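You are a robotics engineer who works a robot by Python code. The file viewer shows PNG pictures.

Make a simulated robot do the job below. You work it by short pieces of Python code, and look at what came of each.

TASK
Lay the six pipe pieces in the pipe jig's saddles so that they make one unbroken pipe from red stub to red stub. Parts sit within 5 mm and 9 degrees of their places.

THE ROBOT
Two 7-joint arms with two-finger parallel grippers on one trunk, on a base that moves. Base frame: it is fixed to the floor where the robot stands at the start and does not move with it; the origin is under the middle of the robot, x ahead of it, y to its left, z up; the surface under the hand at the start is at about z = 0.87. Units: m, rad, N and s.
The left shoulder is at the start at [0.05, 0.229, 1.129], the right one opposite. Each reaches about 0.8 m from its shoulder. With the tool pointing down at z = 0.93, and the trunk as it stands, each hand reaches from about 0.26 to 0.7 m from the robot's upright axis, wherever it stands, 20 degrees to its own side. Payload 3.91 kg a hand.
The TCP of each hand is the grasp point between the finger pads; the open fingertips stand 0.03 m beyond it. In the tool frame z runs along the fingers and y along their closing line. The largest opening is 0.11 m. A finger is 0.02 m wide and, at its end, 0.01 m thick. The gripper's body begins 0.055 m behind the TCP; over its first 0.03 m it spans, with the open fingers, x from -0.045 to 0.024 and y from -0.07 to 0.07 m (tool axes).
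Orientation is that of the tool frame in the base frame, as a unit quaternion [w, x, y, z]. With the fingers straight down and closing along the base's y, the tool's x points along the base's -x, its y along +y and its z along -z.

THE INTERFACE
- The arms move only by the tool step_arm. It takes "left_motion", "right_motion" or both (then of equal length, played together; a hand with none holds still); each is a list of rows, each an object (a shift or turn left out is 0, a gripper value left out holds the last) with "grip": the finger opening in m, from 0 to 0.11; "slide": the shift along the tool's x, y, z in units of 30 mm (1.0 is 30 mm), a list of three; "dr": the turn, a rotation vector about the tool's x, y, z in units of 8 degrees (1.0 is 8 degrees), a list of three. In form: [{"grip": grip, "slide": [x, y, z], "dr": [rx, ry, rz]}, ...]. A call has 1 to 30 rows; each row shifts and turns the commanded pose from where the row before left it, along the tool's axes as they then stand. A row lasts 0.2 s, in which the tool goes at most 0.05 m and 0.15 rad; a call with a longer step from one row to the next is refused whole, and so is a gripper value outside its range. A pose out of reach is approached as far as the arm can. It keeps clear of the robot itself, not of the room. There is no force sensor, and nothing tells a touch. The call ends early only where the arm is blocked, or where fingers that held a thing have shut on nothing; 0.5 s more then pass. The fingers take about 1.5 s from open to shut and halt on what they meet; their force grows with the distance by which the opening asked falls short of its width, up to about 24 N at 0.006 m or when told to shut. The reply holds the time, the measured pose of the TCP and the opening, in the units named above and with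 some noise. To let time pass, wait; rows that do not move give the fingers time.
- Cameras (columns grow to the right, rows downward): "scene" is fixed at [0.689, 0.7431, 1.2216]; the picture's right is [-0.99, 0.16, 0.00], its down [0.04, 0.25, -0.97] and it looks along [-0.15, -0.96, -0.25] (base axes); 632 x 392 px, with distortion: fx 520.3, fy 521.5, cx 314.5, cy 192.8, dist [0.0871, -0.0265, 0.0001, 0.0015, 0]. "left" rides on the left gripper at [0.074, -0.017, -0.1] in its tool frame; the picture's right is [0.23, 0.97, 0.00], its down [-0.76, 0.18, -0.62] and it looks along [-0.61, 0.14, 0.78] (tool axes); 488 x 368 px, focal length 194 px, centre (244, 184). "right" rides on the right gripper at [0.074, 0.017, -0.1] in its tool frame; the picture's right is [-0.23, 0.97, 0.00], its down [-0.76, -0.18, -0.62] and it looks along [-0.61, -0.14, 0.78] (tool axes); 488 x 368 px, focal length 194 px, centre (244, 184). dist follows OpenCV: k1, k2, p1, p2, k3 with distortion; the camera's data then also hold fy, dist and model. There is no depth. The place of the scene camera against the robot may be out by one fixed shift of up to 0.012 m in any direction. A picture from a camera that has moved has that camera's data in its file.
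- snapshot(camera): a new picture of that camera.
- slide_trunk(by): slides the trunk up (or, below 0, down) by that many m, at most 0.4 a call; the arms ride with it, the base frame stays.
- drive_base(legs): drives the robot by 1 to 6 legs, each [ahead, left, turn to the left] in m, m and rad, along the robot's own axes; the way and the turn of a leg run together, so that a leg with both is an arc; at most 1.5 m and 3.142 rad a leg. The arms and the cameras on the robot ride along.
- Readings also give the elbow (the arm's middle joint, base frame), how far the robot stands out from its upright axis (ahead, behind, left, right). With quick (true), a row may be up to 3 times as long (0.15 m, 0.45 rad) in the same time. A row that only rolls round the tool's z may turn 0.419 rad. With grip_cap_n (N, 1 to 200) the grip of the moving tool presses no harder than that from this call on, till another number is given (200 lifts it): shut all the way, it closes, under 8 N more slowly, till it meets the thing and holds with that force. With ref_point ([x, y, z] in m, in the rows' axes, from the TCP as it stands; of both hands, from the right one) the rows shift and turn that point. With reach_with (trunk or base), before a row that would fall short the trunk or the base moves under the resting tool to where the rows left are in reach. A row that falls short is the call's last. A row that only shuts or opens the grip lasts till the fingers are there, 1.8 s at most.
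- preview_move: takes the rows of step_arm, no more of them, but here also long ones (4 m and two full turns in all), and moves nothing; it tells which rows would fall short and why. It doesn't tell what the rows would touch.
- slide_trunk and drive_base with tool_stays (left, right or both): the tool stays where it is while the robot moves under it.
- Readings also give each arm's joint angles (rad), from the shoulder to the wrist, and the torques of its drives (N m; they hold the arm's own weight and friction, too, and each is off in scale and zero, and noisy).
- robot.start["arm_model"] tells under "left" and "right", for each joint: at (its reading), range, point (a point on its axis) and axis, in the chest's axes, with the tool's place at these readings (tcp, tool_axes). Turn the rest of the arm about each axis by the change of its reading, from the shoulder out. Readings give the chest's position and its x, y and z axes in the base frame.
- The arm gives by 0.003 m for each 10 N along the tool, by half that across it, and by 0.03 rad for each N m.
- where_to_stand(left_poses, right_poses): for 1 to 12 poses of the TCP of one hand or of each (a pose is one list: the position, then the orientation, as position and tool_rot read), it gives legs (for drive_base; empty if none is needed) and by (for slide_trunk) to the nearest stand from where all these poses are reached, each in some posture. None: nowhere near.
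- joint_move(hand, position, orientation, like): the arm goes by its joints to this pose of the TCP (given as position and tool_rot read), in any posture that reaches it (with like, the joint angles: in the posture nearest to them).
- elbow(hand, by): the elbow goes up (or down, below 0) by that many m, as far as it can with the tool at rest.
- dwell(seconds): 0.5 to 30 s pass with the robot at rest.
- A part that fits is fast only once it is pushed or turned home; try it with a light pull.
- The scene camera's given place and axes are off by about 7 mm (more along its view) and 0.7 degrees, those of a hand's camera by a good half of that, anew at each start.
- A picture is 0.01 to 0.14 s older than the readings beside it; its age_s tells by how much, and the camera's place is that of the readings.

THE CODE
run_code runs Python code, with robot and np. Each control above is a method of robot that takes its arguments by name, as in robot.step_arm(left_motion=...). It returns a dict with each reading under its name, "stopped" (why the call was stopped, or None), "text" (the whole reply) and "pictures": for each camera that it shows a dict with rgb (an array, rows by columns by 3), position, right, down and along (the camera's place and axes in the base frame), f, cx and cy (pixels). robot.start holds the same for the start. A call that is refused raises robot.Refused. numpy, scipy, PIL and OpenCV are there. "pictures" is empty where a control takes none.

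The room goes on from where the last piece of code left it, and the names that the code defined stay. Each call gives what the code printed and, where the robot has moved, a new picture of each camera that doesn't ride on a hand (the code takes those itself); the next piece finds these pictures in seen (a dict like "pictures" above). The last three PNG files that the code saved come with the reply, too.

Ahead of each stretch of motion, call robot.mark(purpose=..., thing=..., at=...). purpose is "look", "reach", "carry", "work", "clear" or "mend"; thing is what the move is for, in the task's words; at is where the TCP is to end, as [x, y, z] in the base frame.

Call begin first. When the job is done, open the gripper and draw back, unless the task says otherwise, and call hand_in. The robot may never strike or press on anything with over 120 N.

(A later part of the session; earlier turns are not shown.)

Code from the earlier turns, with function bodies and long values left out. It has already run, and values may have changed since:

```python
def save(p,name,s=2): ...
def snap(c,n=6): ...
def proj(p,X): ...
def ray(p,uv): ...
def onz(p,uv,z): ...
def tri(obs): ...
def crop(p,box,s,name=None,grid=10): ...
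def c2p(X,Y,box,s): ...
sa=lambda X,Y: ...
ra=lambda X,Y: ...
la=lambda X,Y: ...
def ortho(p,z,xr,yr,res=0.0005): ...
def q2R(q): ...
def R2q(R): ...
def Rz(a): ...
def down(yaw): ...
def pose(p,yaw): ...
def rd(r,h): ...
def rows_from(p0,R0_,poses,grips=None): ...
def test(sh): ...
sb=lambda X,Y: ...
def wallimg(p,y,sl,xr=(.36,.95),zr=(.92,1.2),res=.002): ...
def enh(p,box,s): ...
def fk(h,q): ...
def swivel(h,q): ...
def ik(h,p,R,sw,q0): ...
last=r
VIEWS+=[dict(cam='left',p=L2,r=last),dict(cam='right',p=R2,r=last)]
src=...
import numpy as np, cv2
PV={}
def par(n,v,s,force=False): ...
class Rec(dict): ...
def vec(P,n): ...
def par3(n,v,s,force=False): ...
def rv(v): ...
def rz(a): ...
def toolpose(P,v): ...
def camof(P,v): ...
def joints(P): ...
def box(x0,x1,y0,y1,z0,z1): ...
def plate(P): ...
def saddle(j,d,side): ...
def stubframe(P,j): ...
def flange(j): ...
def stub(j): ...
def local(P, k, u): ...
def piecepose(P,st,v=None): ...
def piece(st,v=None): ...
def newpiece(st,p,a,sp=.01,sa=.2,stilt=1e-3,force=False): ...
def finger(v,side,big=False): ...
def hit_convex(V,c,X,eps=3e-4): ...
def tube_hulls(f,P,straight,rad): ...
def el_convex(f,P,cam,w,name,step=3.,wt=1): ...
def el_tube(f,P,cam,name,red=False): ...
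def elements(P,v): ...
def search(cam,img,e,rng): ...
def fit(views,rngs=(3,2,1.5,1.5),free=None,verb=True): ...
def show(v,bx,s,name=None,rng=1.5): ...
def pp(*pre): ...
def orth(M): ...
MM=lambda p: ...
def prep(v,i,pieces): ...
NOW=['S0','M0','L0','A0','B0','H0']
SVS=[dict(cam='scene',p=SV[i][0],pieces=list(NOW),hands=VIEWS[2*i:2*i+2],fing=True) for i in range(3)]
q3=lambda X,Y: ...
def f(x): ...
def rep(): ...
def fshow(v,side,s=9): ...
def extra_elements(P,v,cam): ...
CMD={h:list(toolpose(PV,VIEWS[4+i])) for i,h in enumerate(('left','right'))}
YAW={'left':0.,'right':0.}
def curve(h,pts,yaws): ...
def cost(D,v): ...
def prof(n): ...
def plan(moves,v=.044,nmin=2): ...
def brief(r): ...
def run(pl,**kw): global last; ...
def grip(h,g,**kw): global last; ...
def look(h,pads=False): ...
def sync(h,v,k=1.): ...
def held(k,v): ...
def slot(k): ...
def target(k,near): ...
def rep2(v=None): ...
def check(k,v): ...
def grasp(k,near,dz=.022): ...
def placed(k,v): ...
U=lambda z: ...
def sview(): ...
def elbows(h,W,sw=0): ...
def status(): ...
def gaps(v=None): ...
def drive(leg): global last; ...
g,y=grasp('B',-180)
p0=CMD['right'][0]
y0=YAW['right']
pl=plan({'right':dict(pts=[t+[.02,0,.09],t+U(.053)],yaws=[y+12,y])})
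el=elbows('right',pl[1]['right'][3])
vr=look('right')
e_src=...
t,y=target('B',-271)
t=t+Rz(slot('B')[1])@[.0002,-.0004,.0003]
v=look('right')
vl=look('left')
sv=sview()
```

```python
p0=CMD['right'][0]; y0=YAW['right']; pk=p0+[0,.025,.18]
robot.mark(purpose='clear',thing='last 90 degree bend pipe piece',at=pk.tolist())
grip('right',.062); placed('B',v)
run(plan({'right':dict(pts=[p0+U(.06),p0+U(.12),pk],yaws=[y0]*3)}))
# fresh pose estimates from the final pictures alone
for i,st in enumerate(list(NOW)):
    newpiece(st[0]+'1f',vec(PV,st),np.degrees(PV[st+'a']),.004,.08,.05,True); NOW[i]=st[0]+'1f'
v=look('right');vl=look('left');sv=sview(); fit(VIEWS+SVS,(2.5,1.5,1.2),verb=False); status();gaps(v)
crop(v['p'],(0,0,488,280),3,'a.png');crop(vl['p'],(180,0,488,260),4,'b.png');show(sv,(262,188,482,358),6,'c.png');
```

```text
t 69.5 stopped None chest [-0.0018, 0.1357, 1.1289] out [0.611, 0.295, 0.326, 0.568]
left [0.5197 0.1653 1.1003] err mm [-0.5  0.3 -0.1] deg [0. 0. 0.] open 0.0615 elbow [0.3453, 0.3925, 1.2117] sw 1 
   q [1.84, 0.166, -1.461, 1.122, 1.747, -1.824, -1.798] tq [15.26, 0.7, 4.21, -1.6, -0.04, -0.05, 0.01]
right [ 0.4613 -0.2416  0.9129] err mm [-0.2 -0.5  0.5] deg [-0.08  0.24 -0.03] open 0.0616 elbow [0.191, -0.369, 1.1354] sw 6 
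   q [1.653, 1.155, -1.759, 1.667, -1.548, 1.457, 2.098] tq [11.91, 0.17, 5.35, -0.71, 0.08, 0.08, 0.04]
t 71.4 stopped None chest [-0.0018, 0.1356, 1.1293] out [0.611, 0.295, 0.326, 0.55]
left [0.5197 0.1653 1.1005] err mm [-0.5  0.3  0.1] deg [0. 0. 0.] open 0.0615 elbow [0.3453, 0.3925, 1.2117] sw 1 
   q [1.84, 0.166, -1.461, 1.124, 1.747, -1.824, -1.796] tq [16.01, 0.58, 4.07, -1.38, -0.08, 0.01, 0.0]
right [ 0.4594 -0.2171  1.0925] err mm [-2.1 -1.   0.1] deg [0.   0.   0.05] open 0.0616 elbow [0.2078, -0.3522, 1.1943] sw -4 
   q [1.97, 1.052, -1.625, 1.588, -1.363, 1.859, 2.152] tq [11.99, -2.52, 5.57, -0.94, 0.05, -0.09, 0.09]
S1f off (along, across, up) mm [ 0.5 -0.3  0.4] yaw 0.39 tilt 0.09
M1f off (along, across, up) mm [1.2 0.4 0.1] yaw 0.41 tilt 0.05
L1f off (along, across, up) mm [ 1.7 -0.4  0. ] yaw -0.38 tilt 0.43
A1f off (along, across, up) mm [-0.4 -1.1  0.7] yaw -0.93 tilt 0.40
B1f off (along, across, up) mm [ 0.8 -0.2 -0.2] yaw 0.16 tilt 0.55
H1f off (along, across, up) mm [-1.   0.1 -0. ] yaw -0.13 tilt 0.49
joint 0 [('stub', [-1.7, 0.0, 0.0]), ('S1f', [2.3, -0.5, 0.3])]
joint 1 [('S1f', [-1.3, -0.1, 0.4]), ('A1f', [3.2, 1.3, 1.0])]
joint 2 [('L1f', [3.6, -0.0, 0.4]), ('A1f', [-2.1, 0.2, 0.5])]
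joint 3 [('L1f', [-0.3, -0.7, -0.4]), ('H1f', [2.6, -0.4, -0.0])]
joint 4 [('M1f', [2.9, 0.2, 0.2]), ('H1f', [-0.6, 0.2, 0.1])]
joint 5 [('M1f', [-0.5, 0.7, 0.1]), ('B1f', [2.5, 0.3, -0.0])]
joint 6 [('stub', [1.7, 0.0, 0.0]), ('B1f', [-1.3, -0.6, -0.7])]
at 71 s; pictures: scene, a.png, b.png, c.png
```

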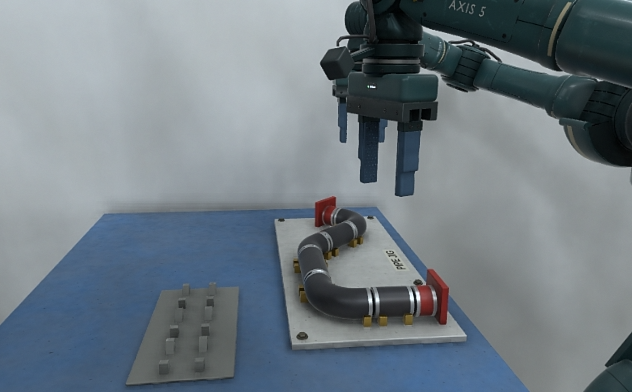

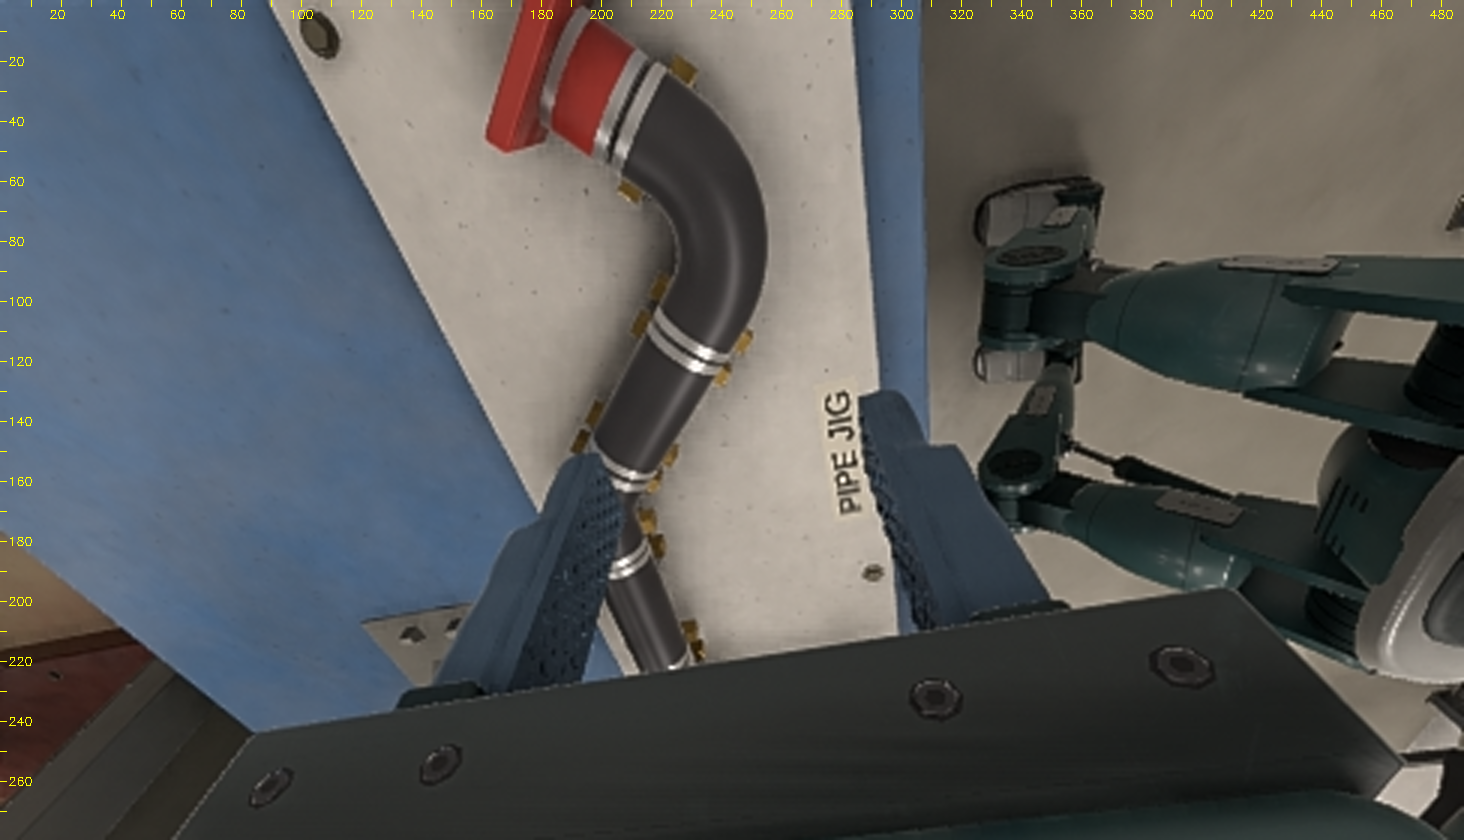

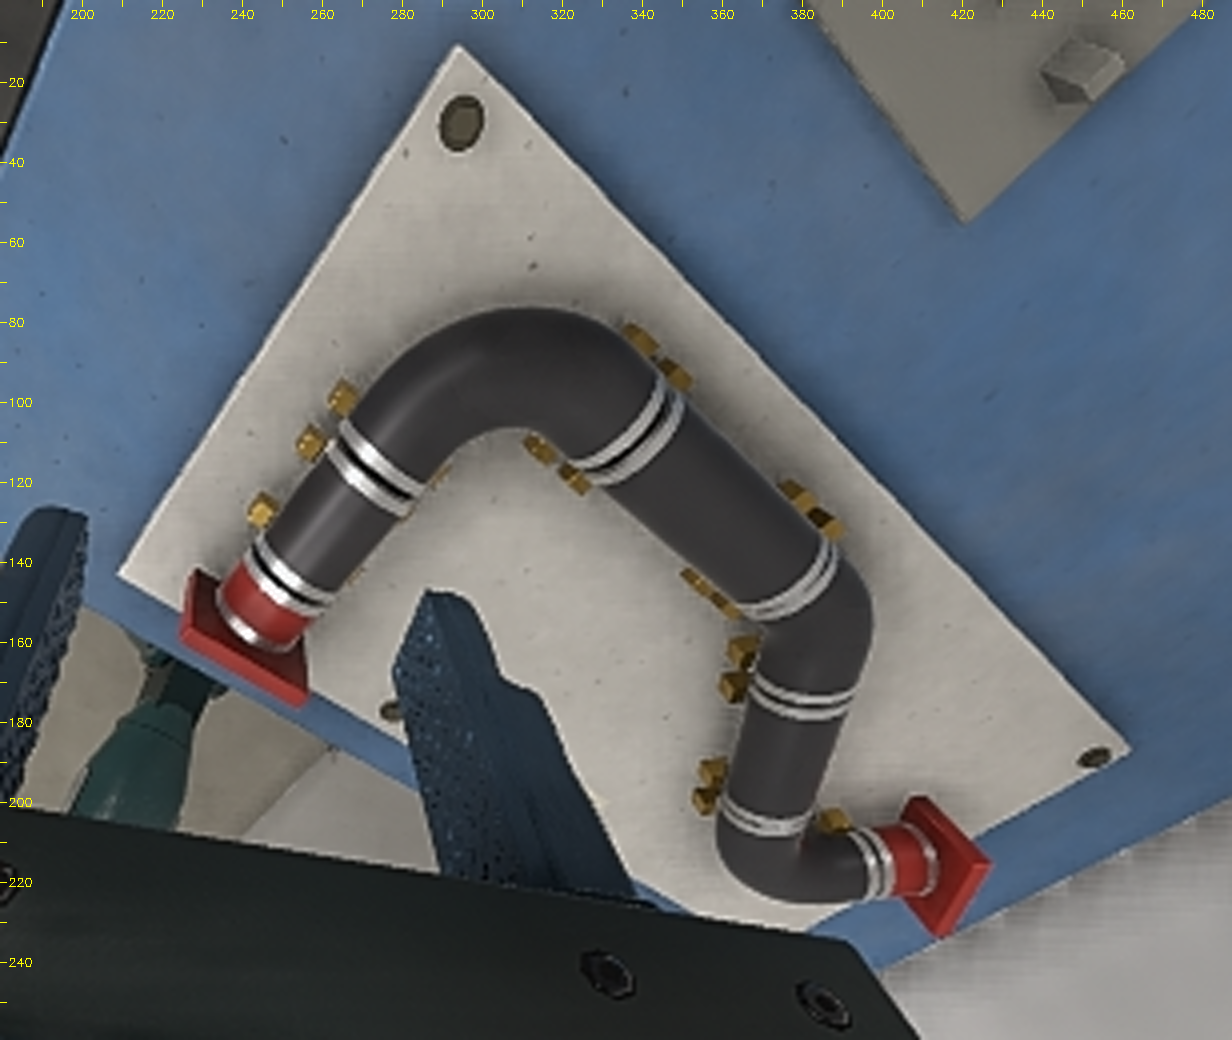

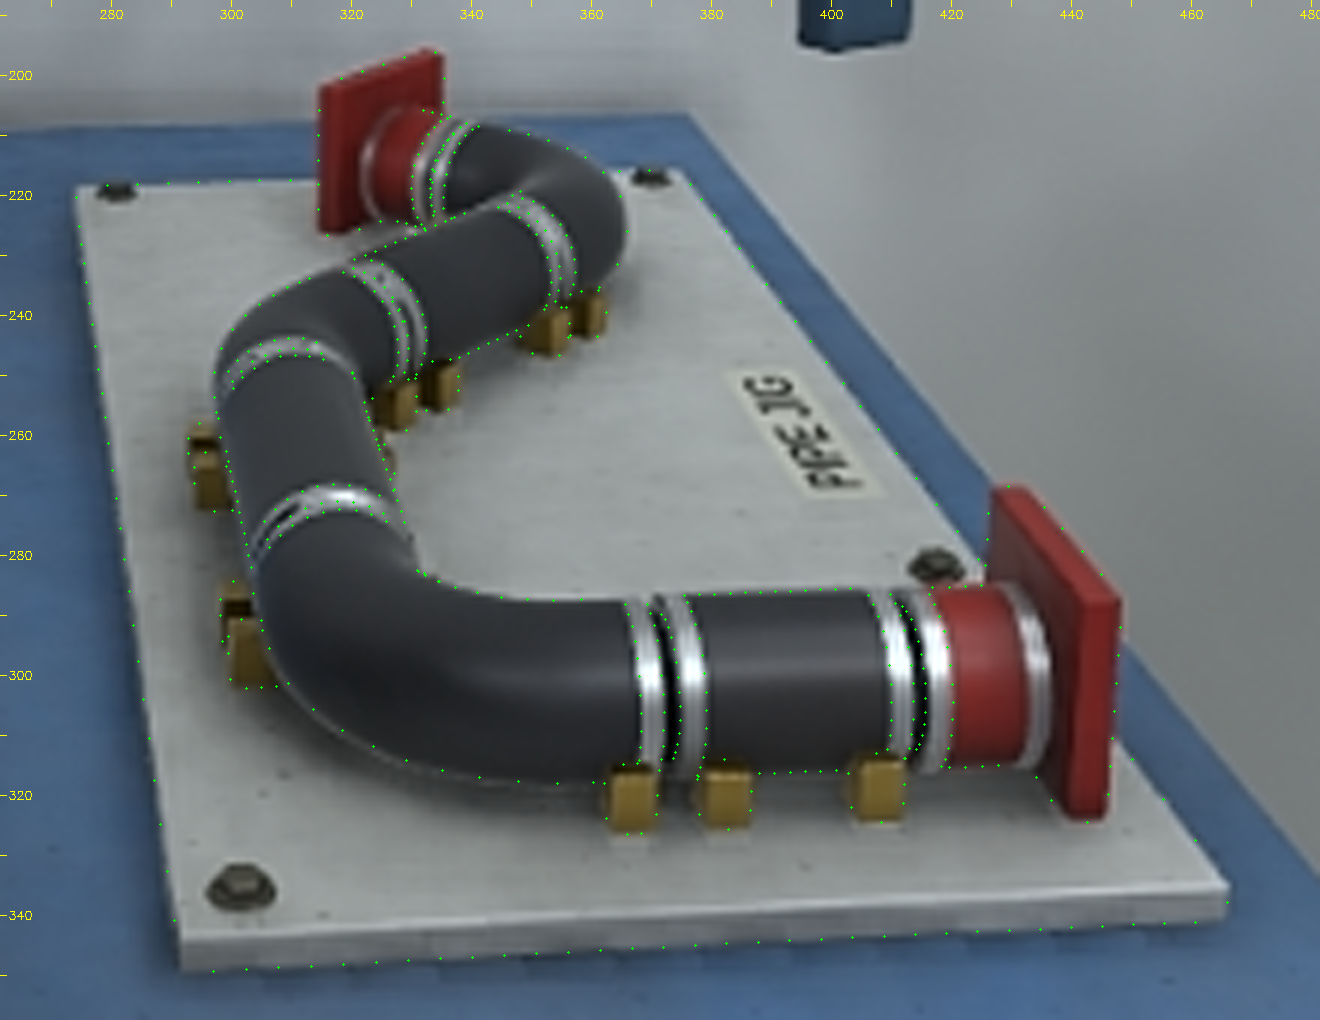

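Request:
hand_in()

```text
Handed in.
```

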